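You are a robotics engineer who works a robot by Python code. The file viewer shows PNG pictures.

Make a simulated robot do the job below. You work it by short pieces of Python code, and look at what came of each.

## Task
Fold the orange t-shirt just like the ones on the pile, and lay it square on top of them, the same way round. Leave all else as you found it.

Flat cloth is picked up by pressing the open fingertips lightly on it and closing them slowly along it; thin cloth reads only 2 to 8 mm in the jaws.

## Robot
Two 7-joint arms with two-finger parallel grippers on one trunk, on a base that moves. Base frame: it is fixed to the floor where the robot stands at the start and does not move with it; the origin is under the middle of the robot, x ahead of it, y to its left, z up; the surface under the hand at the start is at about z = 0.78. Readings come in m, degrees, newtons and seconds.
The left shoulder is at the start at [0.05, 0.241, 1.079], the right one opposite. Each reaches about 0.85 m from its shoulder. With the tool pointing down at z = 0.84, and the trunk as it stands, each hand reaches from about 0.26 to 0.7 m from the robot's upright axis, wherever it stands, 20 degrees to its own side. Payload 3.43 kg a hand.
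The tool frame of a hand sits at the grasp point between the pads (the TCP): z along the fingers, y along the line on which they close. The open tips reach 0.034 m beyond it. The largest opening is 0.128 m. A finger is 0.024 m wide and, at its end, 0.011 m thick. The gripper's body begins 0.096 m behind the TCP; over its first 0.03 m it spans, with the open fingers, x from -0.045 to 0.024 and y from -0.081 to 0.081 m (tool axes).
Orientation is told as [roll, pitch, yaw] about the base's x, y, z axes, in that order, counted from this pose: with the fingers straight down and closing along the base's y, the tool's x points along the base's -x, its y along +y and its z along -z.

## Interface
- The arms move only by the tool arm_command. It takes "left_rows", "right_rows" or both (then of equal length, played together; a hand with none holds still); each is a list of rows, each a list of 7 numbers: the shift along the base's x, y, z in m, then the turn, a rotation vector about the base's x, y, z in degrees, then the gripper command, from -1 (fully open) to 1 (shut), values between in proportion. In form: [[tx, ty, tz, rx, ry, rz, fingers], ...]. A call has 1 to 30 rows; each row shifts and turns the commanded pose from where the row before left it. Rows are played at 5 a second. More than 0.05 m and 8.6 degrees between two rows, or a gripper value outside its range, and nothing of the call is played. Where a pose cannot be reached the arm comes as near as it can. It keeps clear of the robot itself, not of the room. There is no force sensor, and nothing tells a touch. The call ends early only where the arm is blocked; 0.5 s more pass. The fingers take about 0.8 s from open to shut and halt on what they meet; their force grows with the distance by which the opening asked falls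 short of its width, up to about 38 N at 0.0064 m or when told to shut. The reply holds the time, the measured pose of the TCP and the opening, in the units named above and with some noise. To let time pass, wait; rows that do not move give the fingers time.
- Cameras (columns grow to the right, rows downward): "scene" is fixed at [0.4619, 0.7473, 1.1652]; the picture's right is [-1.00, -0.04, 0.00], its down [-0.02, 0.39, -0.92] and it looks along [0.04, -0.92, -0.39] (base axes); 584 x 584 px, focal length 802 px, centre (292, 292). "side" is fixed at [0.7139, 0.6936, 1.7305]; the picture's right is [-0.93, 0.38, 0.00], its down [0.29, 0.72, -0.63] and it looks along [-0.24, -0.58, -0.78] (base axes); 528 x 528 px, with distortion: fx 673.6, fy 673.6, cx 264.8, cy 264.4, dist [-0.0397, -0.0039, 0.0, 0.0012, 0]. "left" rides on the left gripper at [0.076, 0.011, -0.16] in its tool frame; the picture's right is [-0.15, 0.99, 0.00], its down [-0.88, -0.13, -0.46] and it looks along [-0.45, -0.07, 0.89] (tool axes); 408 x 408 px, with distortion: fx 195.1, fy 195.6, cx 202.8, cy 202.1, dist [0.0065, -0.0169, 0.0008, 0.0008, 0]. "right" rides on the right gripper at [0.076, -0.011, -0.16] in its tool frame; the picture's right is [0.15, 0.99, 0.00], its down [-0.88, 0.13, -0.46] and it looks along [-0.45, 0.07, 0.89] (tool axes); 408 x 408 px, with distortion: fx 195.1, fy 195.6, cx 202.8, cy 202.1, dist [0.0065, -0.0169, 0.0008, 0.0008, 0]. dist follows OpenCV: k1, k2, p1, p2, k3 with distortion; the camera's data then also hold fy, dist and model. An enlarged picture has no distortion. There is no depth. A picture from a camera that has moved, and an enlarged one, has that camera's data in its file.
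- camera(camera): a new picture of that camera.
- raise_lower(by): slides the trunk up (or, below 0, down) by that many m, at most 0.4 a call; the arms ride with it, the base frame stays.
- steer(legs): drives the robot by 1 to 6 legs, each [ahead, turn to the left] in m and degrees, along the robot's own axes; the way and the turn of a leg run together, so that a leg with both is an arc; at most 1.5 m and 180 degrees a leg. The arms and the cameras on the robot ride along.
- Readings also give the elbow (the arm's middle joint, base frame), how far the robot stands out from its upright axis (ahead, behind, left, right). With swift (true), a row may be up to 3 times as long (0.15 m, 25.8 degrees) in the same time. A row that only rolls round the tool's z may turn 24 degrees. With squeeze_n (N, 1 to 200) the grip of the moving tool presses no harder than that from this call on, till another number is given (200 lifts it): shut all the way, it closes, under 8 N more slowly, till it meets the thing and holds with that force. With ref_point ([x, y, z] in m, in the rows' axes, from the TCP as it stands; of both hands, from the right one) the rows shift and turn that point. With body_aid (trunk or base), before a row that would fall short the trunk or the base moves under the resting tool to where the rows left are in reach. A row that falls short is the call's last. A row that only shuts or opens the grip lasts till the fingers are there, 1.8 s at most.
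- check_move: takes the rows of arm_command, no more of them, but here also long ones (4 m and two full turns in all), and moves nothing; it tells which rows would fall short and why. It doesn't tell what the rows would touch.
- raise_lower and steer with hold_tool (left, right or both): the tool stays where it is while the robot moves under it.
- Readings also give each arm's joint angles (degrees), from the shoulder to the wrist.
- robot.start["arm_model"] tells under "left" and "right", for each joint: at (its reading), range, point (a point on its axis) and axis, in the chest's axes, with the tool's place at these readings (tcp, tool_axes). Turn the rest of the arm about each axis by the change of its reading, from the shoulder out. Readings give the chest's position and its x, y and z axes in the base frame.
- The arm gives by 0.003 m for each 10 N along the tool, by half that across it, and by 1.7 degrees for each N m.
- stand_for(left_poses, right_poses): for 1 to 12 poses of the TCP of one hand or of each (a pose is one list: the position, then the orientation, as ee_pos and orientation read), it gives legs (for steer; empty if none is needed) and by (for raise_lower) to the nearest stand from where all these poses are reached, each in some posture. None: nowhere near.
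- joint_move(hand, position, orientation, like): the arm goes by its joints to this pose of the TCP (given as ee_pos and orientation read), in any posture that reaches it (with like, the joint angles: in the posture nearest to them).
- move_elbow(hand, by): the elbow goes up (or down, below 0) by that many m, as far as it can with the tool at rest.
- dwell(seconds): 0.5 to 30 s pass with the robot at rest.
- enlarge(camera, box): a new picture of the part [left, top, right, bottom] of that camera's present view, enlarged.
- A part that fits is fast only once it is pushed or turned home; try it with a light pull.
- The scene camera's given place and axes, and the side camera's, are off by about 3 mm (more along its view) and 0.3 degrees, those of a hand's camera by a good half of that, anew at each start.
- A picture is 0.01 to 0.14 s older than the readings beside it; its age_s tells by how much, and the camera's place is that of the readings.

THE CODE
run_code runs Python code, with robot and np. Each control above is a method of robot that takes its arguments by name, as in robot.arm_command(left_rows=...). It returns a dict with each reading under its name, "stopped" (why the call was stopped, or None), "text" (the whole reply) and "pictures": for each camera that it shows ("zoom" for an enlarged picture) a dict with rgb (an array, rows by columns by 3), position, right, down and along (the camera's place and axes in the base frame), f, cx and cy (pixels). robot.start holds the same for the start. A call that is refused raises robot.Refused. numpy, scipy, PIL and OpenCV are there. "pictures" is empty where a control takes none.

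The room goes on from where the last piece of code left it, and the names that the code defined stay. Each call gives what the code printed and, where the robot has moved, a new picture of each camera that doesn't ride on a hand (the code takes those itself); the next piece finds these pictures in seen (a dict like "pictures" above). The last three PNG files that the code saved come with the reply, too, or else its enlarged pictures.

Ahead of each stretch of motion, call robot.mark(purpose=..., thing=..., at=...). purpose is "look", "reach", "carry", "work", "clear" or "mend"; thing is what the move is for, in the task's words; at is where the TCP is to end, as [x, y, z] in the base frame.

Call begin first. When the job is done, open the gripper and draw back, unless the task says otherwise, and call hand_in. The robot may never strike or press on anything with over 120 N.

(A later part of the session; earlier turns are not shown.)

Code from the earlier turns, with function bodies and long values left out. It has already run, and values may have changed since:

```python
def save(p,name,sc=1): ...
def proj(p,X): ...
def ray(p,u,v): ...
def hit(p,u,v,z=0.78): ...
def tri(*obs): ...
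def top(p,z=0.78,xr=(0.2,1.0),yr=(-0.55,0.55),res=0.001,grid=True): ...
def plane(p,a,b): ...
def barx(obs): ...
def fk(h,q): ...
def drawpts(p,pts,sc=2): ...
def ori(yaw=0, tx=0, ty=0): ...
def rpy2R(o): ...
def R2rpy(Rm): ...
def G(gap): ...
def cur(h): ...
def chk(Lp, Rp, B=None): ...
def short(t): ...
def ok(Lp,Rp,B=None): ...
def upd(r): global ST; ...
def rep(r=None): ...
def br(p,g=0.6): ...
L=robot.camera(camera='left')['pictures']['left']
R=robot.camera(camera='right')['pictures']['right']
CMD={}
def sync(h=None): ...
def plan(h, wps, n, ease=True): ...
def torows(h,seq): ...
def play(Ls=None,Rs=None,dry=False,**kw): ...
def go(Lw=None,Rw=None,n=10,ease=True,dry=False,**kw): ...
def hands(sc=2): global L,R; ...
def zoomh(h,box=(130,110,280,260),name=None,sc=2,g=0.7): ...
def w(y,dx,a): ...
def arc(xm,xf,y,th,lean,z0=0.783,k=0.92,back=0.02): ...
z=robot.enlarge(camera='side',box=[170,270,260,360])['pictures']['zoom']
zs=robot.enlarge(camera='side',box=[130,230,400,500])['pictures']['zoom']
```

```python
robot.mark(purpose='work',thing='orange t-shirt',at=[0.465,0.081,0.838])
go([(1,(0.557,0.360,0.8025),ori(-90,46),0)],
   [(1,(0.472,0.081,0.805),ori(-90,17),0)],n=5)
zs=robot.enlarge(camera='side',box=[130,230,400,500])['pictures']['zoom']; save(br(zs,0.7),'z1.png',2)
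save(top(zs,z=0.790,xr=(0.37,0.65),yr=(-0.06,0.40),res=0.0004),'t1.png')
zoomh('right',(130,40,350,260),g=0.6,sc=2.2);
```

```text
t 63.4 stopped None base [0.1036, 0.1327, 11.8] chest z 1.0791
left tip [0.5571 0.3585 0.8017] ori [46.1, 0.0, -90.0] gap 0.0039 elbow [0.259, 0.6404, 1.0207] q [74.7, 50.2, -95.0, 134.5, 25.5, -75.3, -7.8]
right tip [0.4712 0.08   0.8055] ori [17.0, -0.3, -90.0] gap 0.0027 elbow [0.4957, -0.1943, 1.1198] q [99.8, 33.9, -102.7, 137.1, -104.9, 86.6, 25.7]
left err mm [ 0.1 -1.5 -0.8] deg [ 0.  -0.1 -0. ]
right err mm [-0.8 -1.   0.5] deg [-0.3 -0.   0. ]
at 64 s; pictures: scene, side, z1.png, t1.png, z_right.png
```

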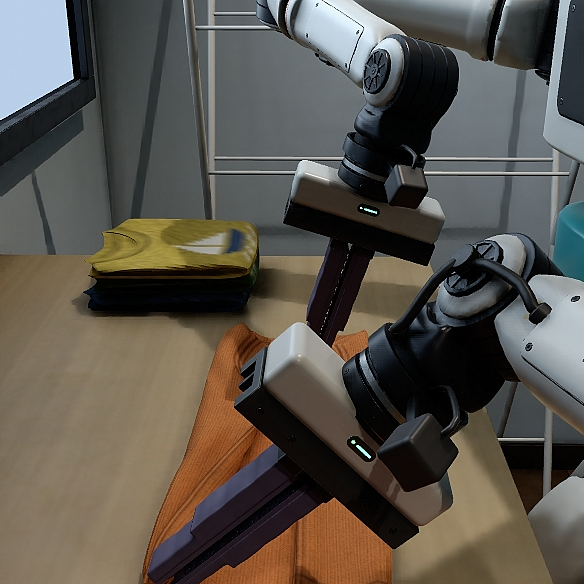

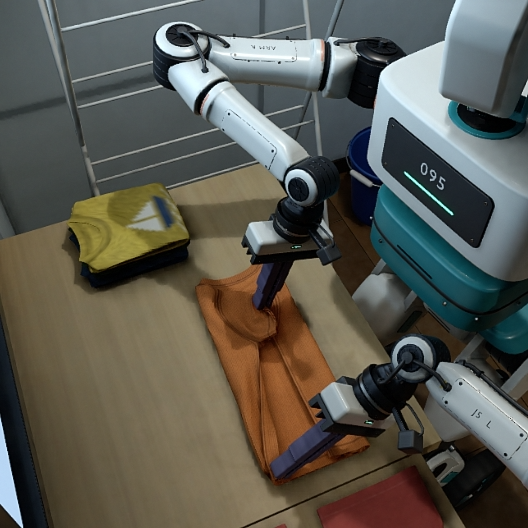

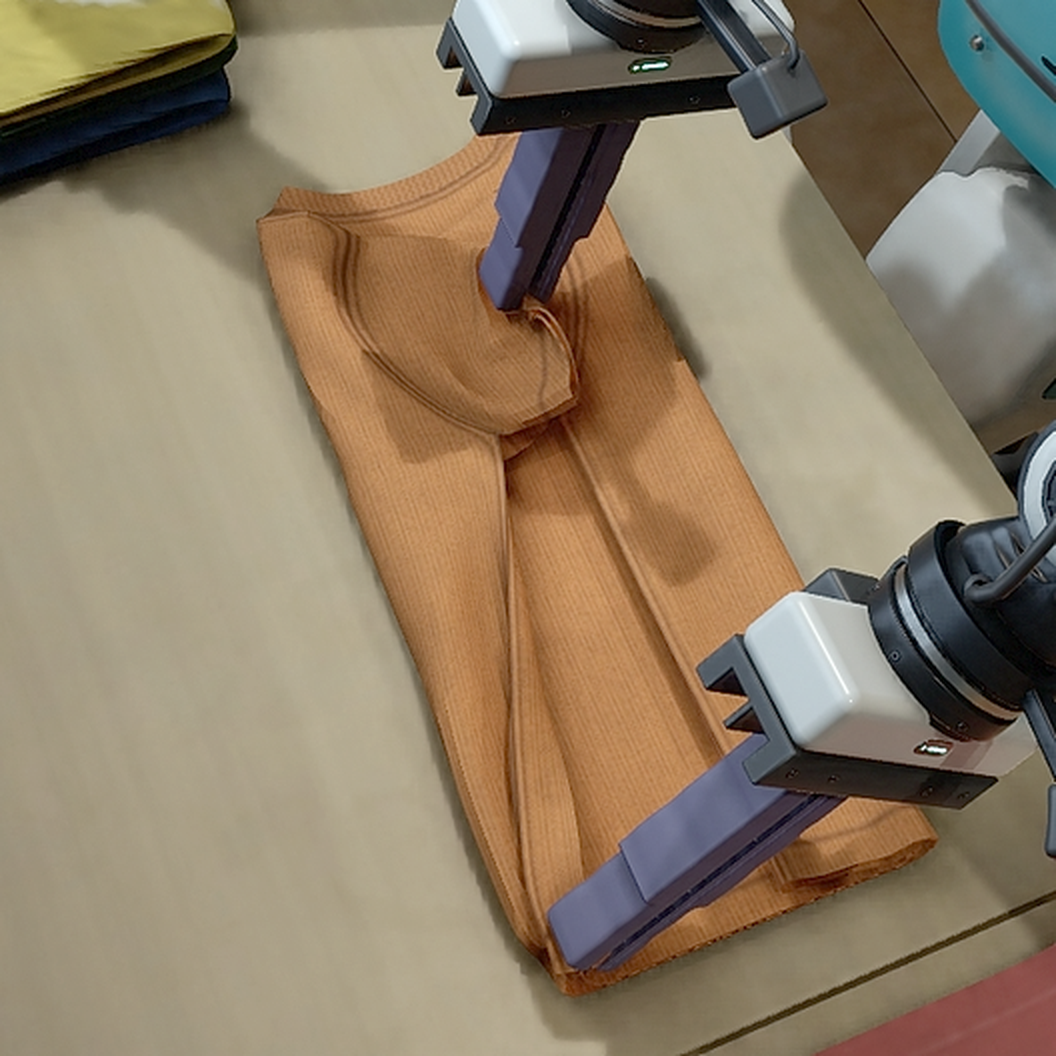

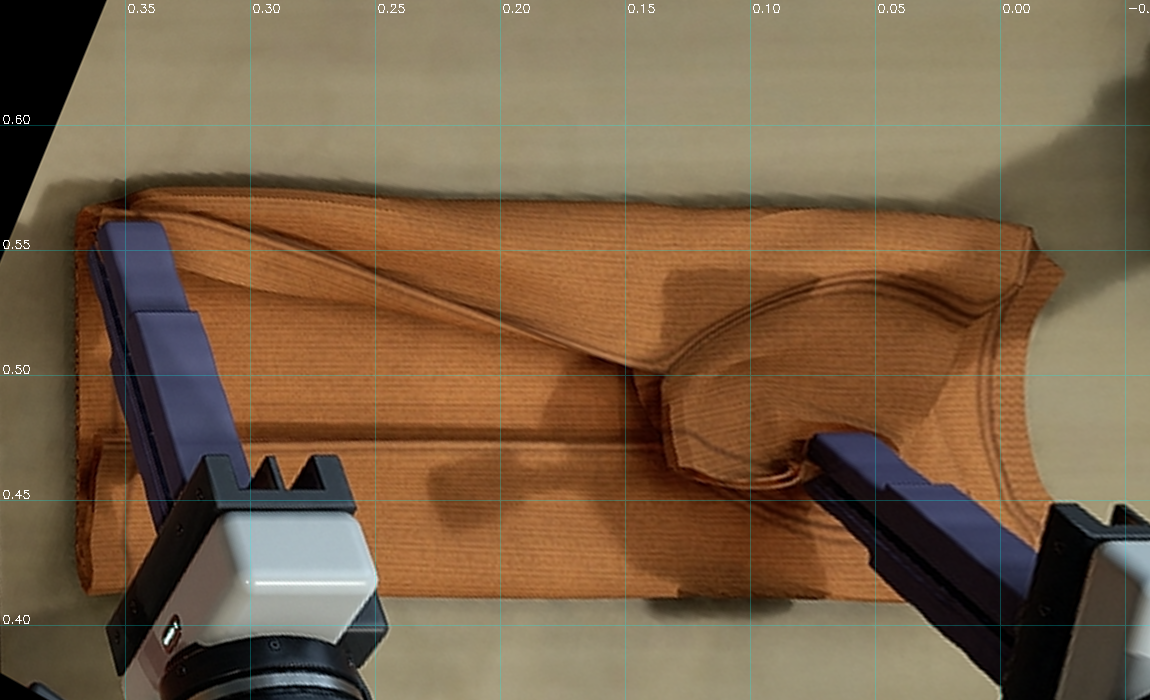

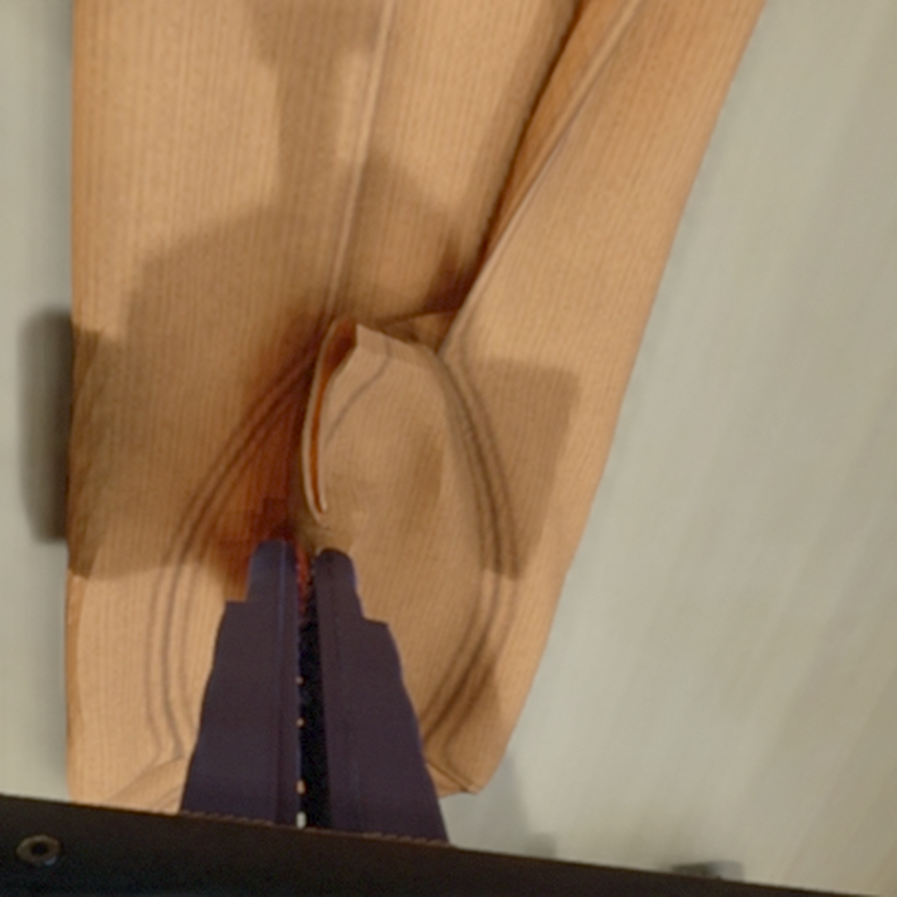

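```python
robot.mark(purpose='clear',thing='orange t-shirt',at=[0.48,0.36,0.87])
go([(0.15,(0.557,0.360,0.803),None,0.010),(0.4,(0.552,0.360,0.805),None,0.022),(0.75,(0.518,0.360,0.809),ori(-90,36),0.028),(1,(0.495,0.360,0.84),ori(-90,26),0.034)],
   [(0.15,(0.470,0.081,0.805),None,0.010),(0.4,(0.459,0.081,0.808),ori(-90,14),0.030),(0.75,(0.436,0.081,0.812),ori(-90,8),0.036),(1,(0.428,0.081,0.845),ori(-90,5),0.036)],n=13,ease=False)
zs=robot.enlarge(camera='side',box=[130,230,400,500])['pictures']['zoom']; save(br(zs,0.7),'z1.png',2)
save(top(zs,z=0.790,xr=(0.37,0.65),yr=(-0.06,0.40),res=0.0004),'t1.png')
zoomh('left',(100,80,320,300));
```

```text
t 67.0 stopped None base [0.1036, 0.1327, 11.8] chest z 1.0797
left tip [0.4941 0.3582 0.8384] ori [25.8, -0.2, -90.1] gap 0.0369 elbow [0.2719, 0.6404, 1.0695] q [87.6, 50.0, -86.9, 134.8, 65.1, -84.4, -16.2]
right tip [0.4276 0.082  0.846 ] ori [4.9, 0.0, -90.1] gap 0.0357 elbow [0.4834, -0.2067, 1.1394] q [103.1, 36.2, -94.3, 134.9, -84.7, 86.8, 19.9]
left err mm [-0.9 -1.8 -1.6] deg [-0.2  0.2 -0.1]
right err mm [-0.4  1.   1. ] deg [ 0.   0.1 -0.1]
at 67 s; pictures: scene, side, z1.png, t1.png, z_left.png
```

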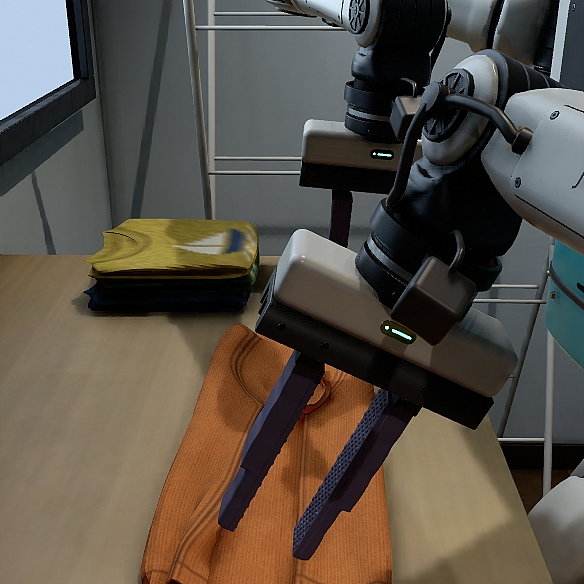

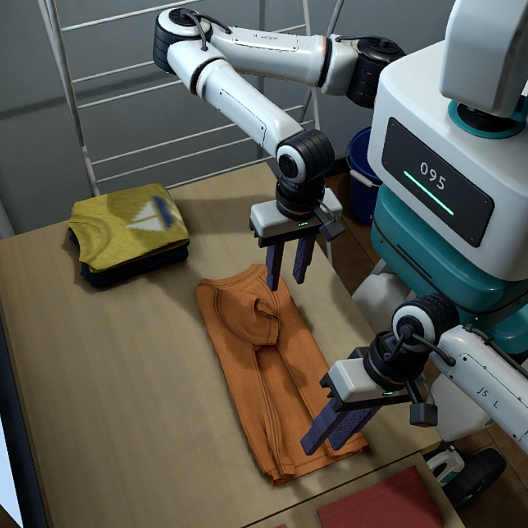

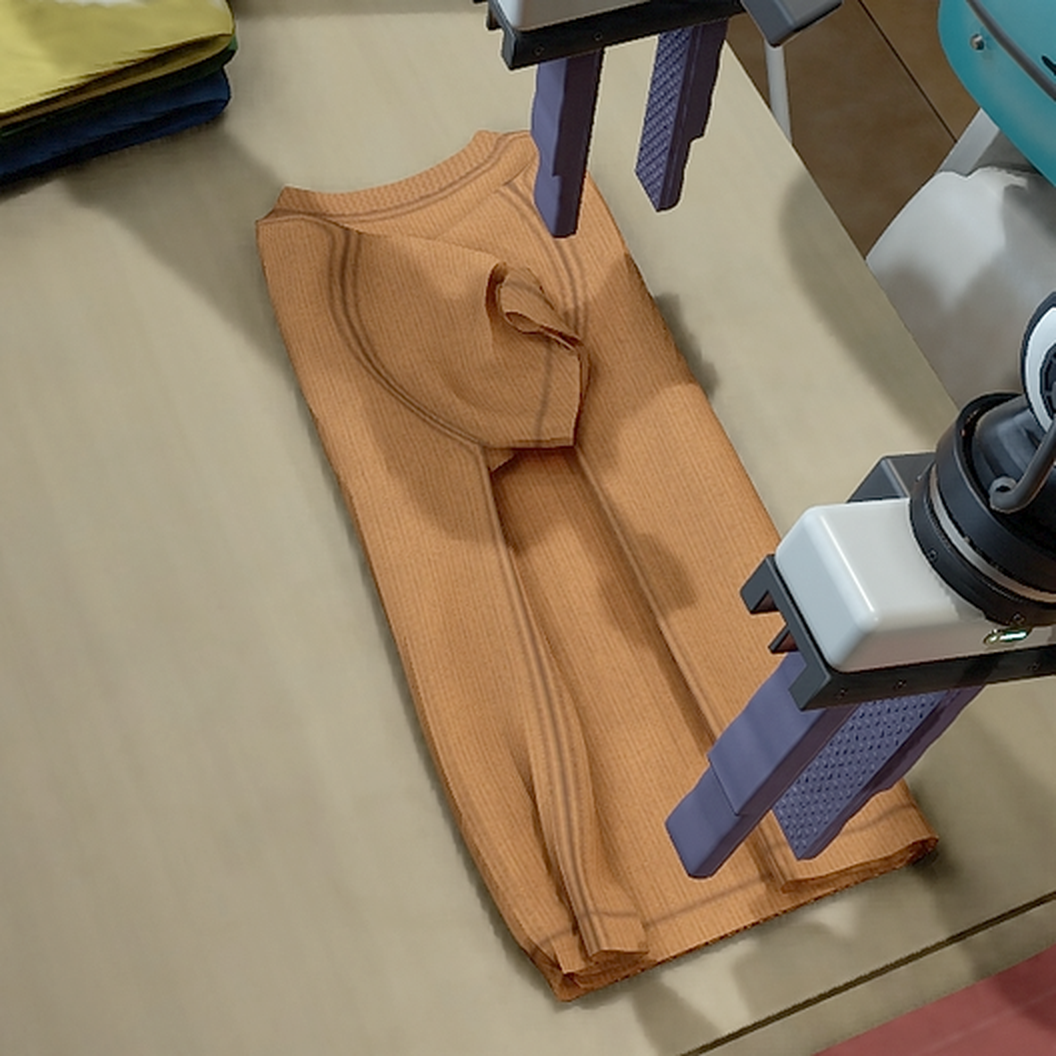

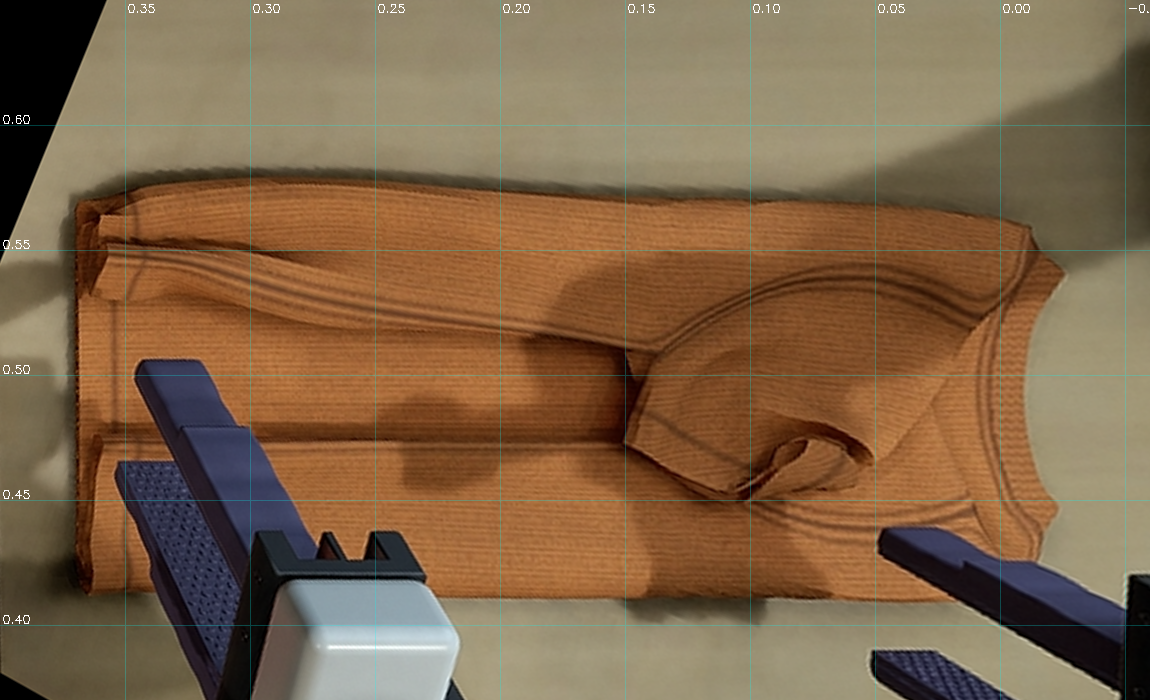

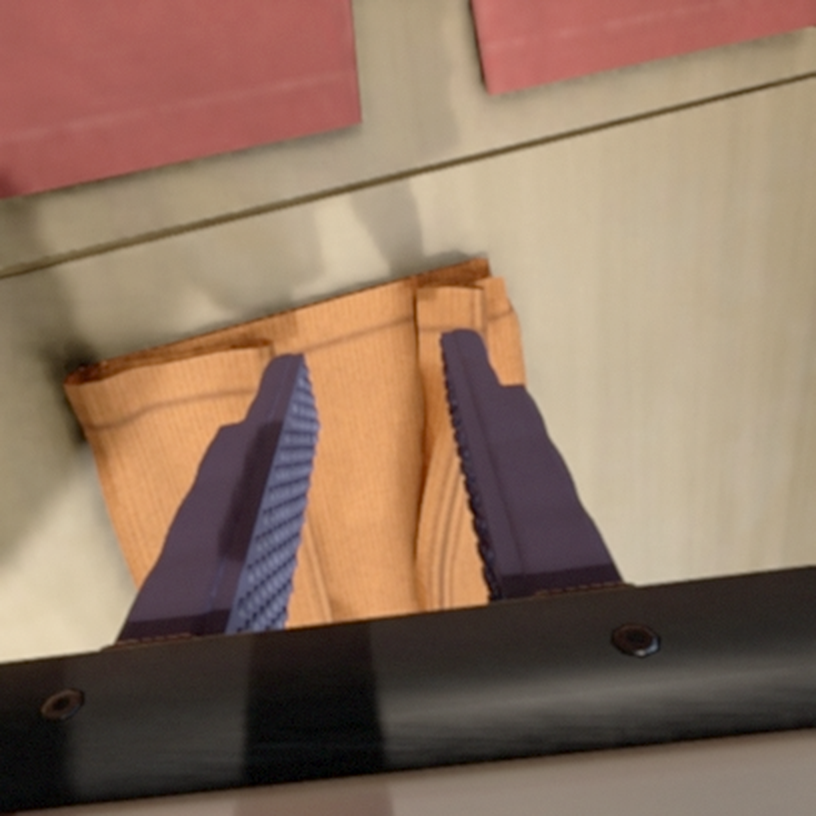

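```python
z=robot.enlarge(camera='side',box=[225,280,295,350])['pictures']['zoom']; save(br(z,0.7),'z1.png',1.8)
z=robot.enlarge(camera='side',box=[255,435,320,500])['pictures']['zoom']; save(br(z,0.7),'z2.png',1.8)
zr=zoomh('right',(170,40,350,220),g=0.6,sc=2.2);
```

```text
at 67 s; pictures: z1.png, z2.png, z_right.png
```

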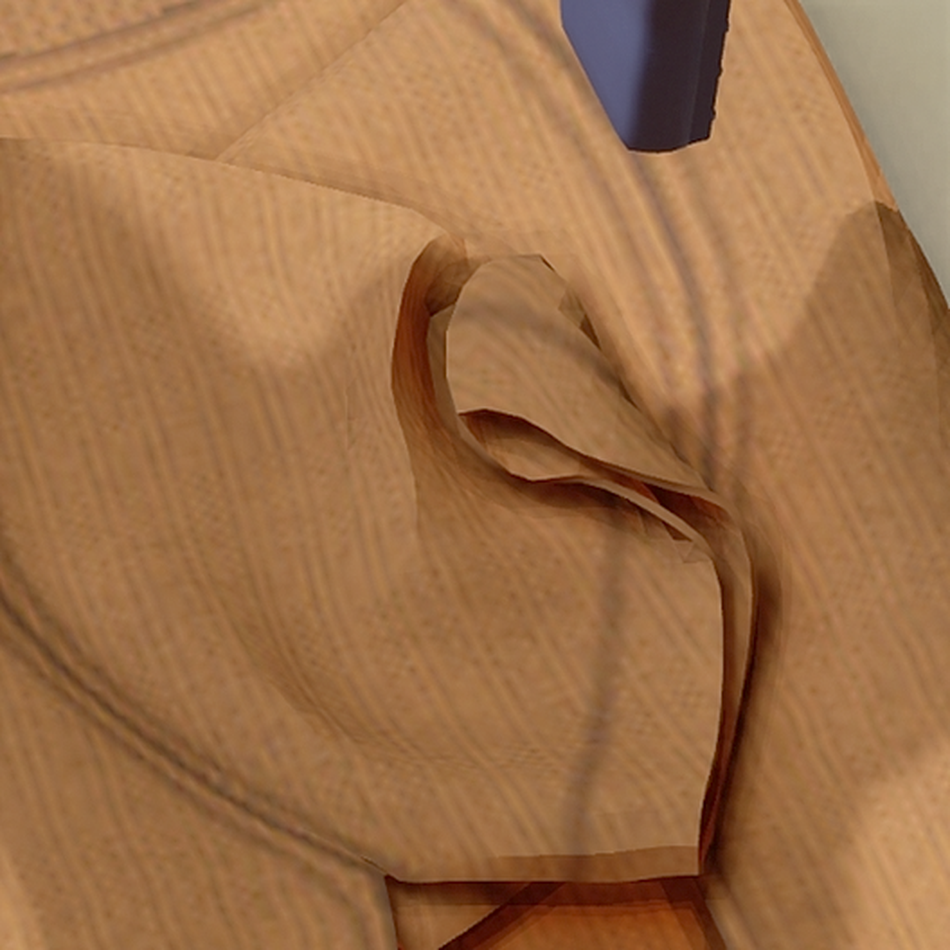

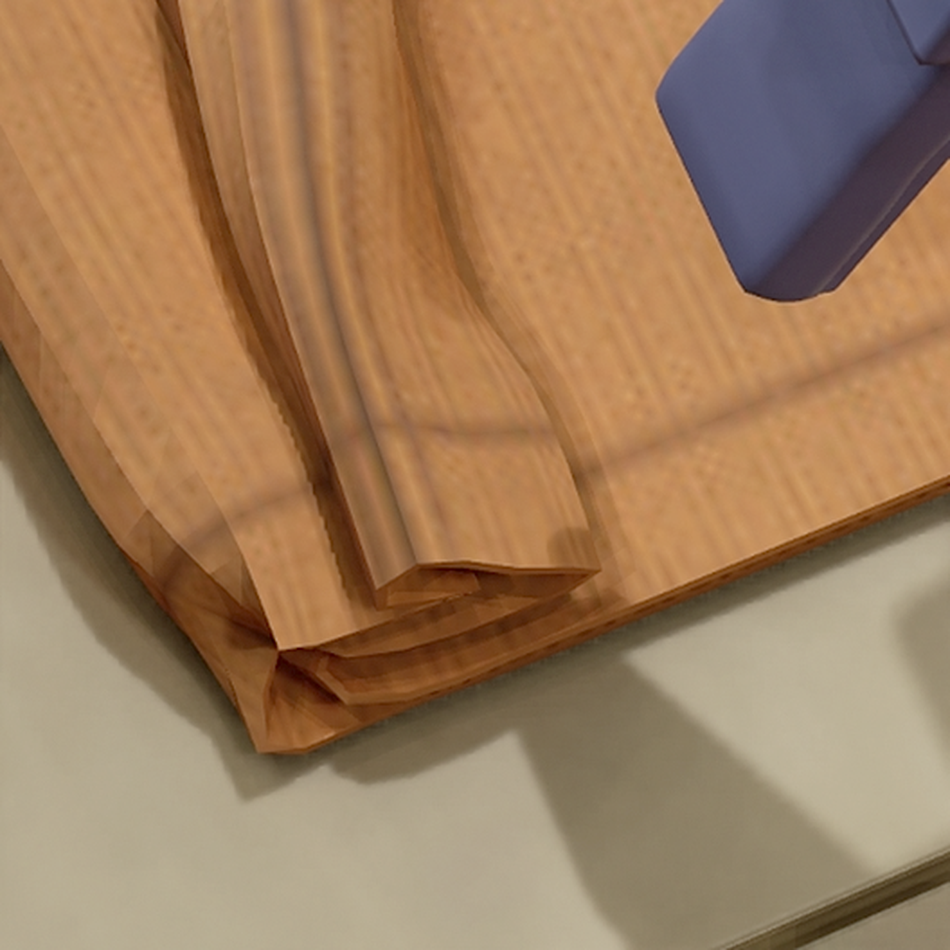

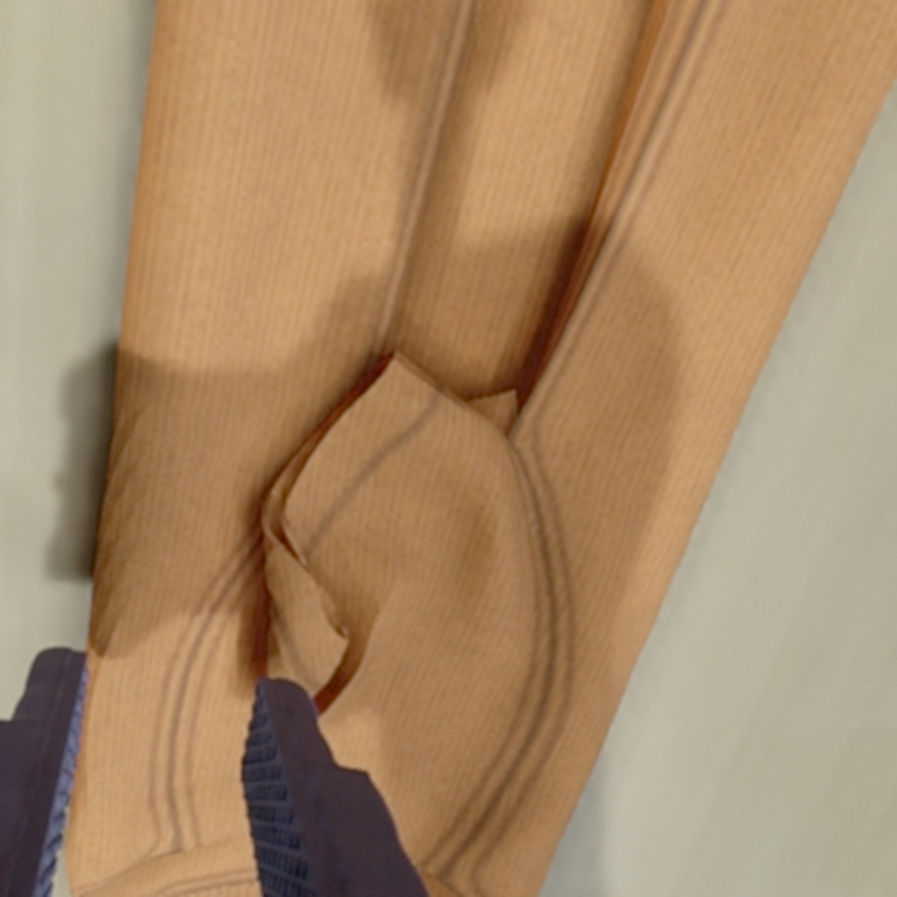

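```python
robot.mark(purpose='mend',thing='orange t-shirt',at=[0.543,0.347,0.821])
def spread(h,xh,y,z,g,n1=8,n2=9):
    # xh: centre at touchdown; the +x finger stays
    a=plan(h,[(0.65,(xh,y,z+0.022),ori(-90),0.003),(1,(xh,y,z),ori(-90),0.003)],n1)
    for i in range(1,n2+1):
        gg=0.003+(g-0.003)*i/n2
        lag=0.003+(g-0.003)*max(0,i-0.6)/n2
        a.append((np.array([xh-(lag-0.003)/2,y,z]),ori(-90),gg))
    a.append((np.array([xh-(g-0.003)/2,y,z]),ori(-90),g))
    return a
play(spread('left',0.567,0.347,0.7868,0.052),spread('right',0.498,0.073,0.7885,0.064))
zs=robot.enlarge(camera='side',box=[130,230,400,500])['pictures']['zoom']; save(br(zs,0.7),'z1.png',2)
zoomh('left',(110,100,290,280)); zoomh('right',(110,70,290,250));
```

```text
t 71.0 stopped None base [0.1036, 0.1327, 11.8] chest z 1.0781
left tip [0.5407 0.3456 0.7865] ori [-0.1, 0.2, -89.8] gap 0.0514 elbow [0.347, 0.5722, 1.0583] q [85.8, 31.3, -88.5, 96.1, 86.4, -89.8, -36.7]
right tip [0.4665 0.0732 0.7901] ori [0.2, -0.1, -90.0] gap 0.064 elbow [0.4851, -0.2243, 1.0951] q [95.7, 39.7, -100.1, 125.9, -90.4, 82.3, 7.3]
left err mm [-1.8 -1.4 -0.3] deg [0.2 0.1 0.2]
right err mm [-1.   0.2  1.6] deg [-0.1 -0.2  0. ]
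at 71 s; pictures: scene, side, z1.png, z_left.png, z_right.png
```

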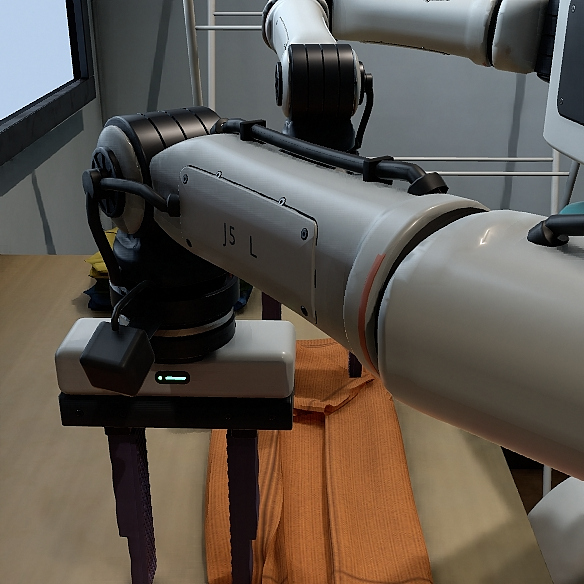

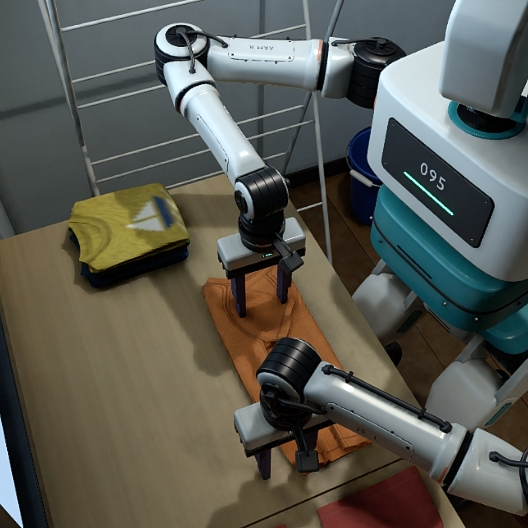

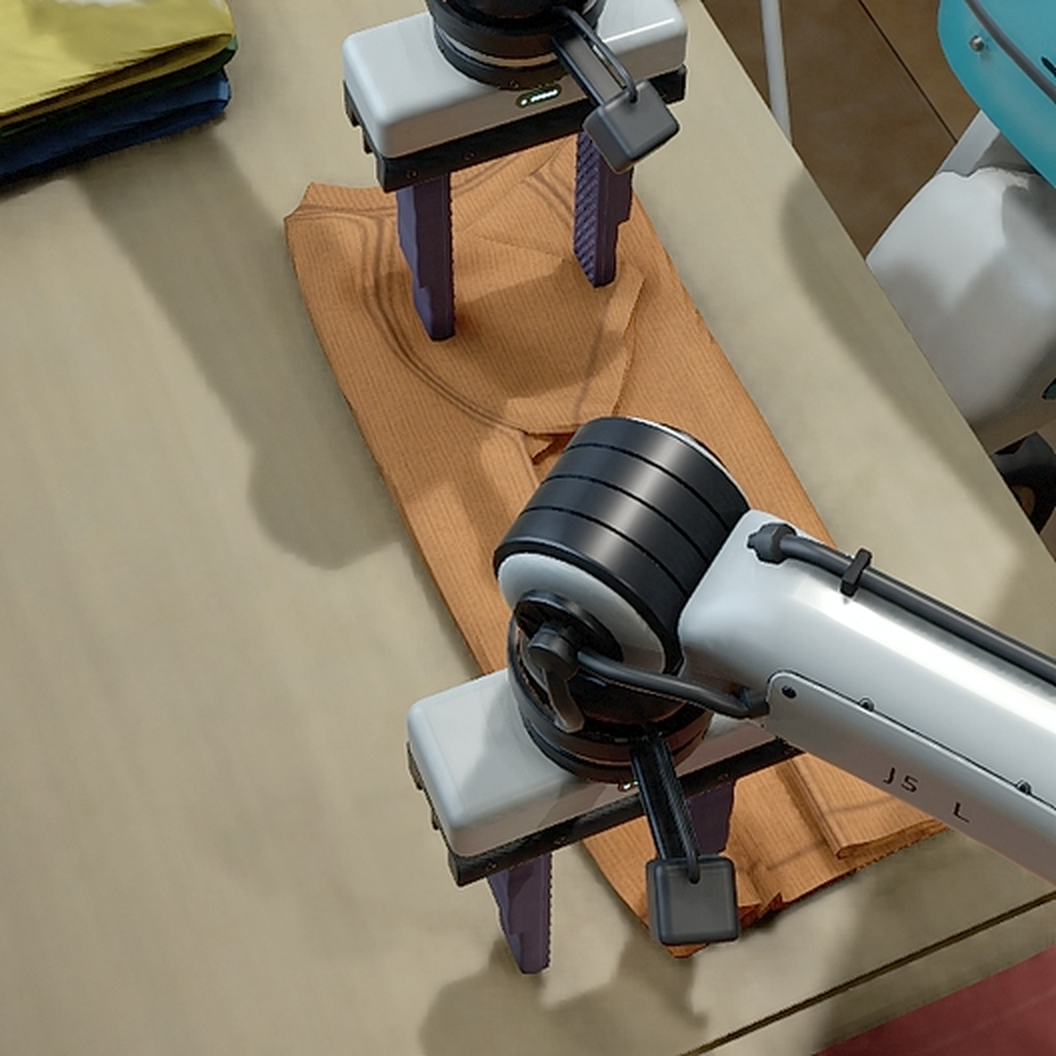

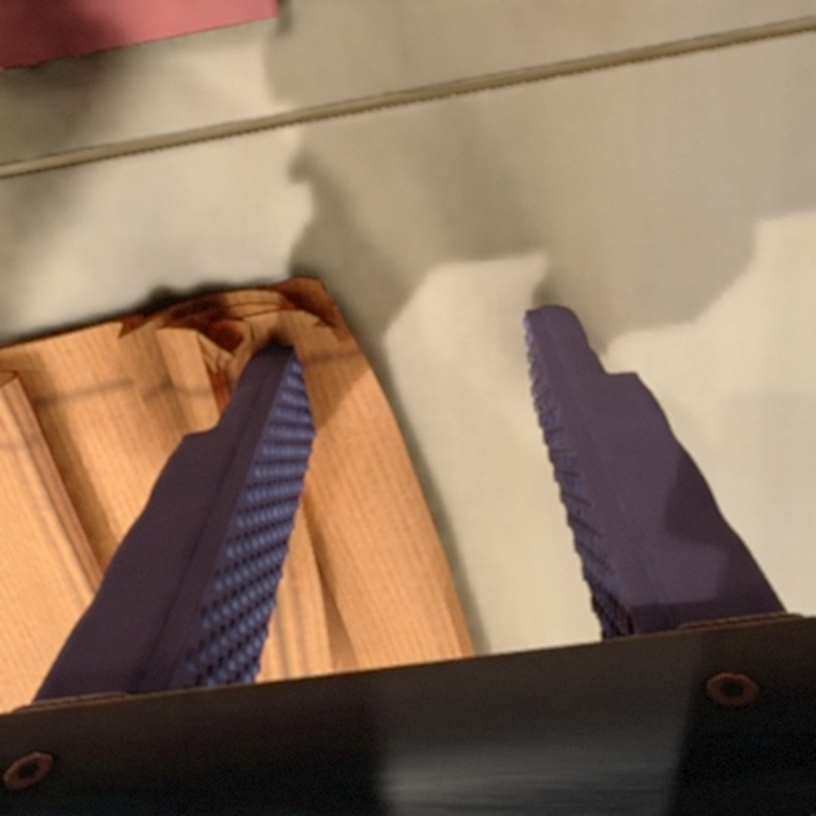

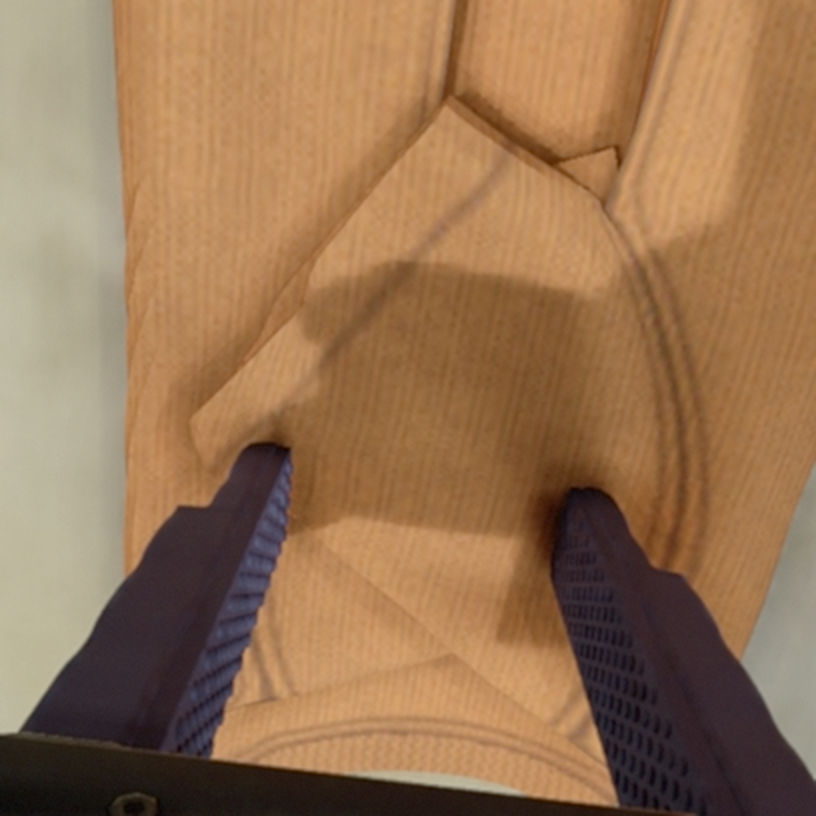

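```python
hands()
a=top(L,z=0.788,xr=(0.35,0.62),yr=(0.24,0.42),res=0.0003); b=top(R,z=0.788,xr=(0.35,0.62),yr=(-0.06,0.24),res=0.0003)
save(np.hstack([a,b]),'t2.png')
z=robot.enlarge(camera='scene',box=[190,360,440,584])['pictures']['zoom']; save(br(z,0.7),'z1.png',1.6)
zoomh('left',(60,110,220,270),g=0.6,sc=2.3);
```

```text
at 71 s; pictures: t2.png, z1.png, z_left.png
```

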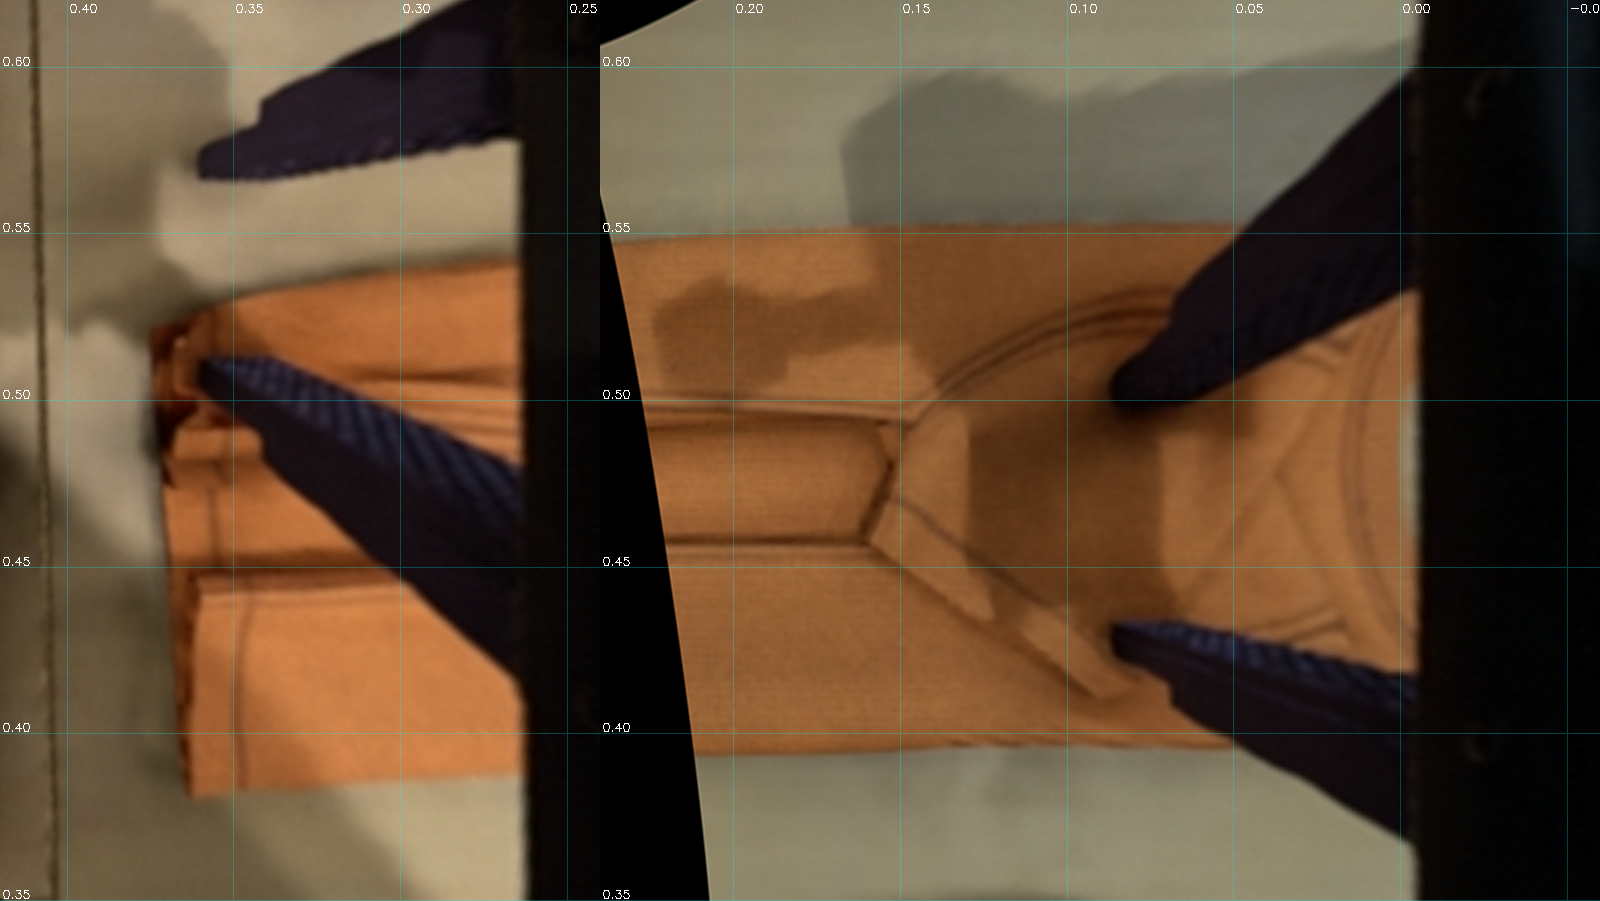

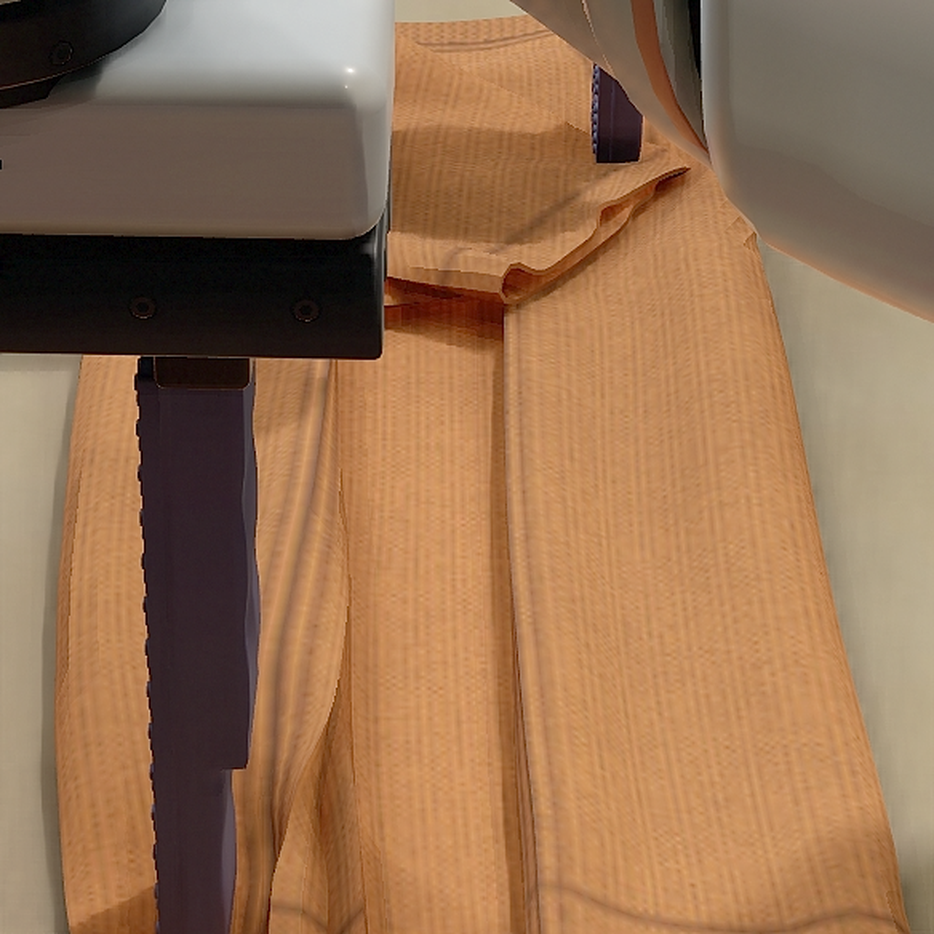

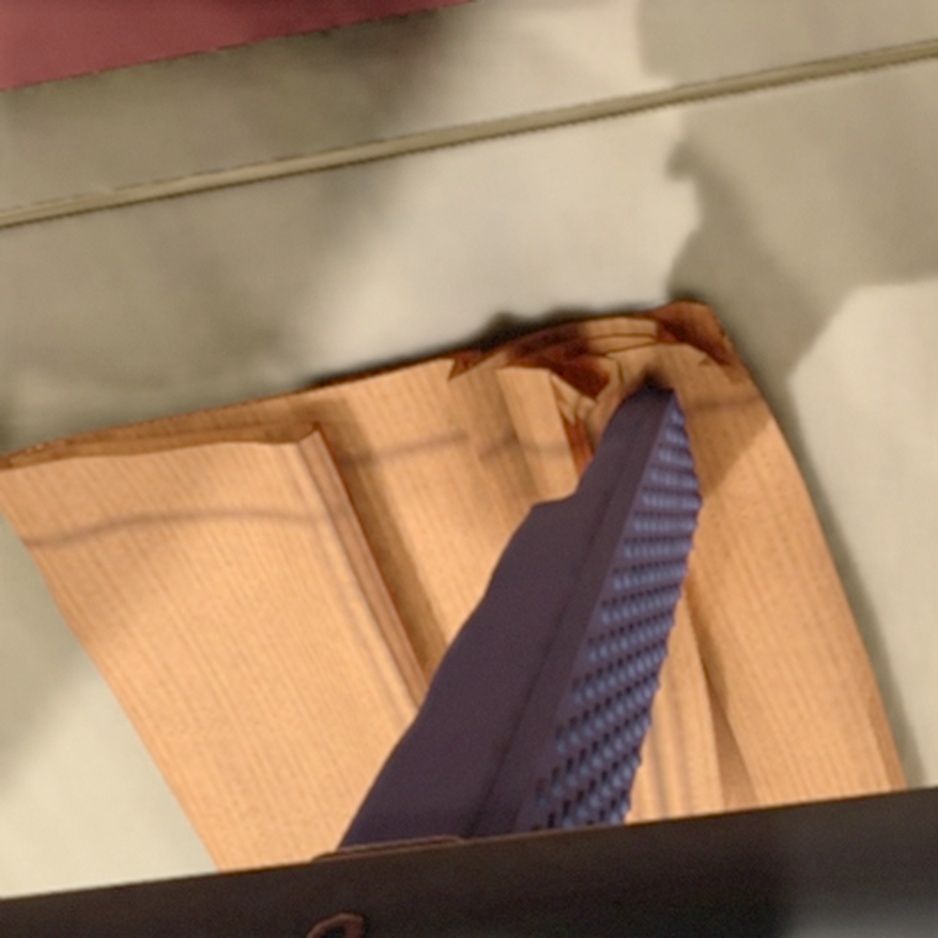

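```python
robot.mark(purpose='mend',thing='orange t-shirt',at=[0.578,0.347,0.821])
p=CMD['left'][0]
go([(1,p+[0.036,0.001,0],None,None)],None,n=7)
hands()
a=top(L,z=0.788,xr=(0.35,0.62),yr=(0.24,0.42),res=0.0003); b=top(R,z=0.788,xr=(0.35,0.62),yr=(-0.06,0.24),res=0.0003)
save(np.hstack([a,b]),'t2.png')
zoomh('left',(60,110,220,270),g=0.6,sc=2.3);
```

```text
t 72.9 stopped None base [0.1036, 0.1327, 11.8] chest z 1.0781
left tip [0.5772 0.3468 0.7876] ori [-0.2, 0.1, -89.8] gap 0.0516 elbow [0.361, 0.555, 1.0586] q [85.8, 26.9, -88.0, 86.1, 86.4, -90.0, -42.3]
right tip [0.4665 0.0732 0.7901] ori [0.1, -0.1, -90.0] gap 0.064 elbow [0.4851, -0.2243, 1.0951] q [95.7, 39.7, -100.1, 125.8, -90.3, 82.3, 7.3]
left err mm [-1.3 -1.2  0.8] deg [0.1 0.2 0.2]
right err mm [-1.   0.2  1.6] deg [-0.1 -0.1  0. ]
at 73 s; pictures: scene, side, r.png, t2.png, z_left.png
```

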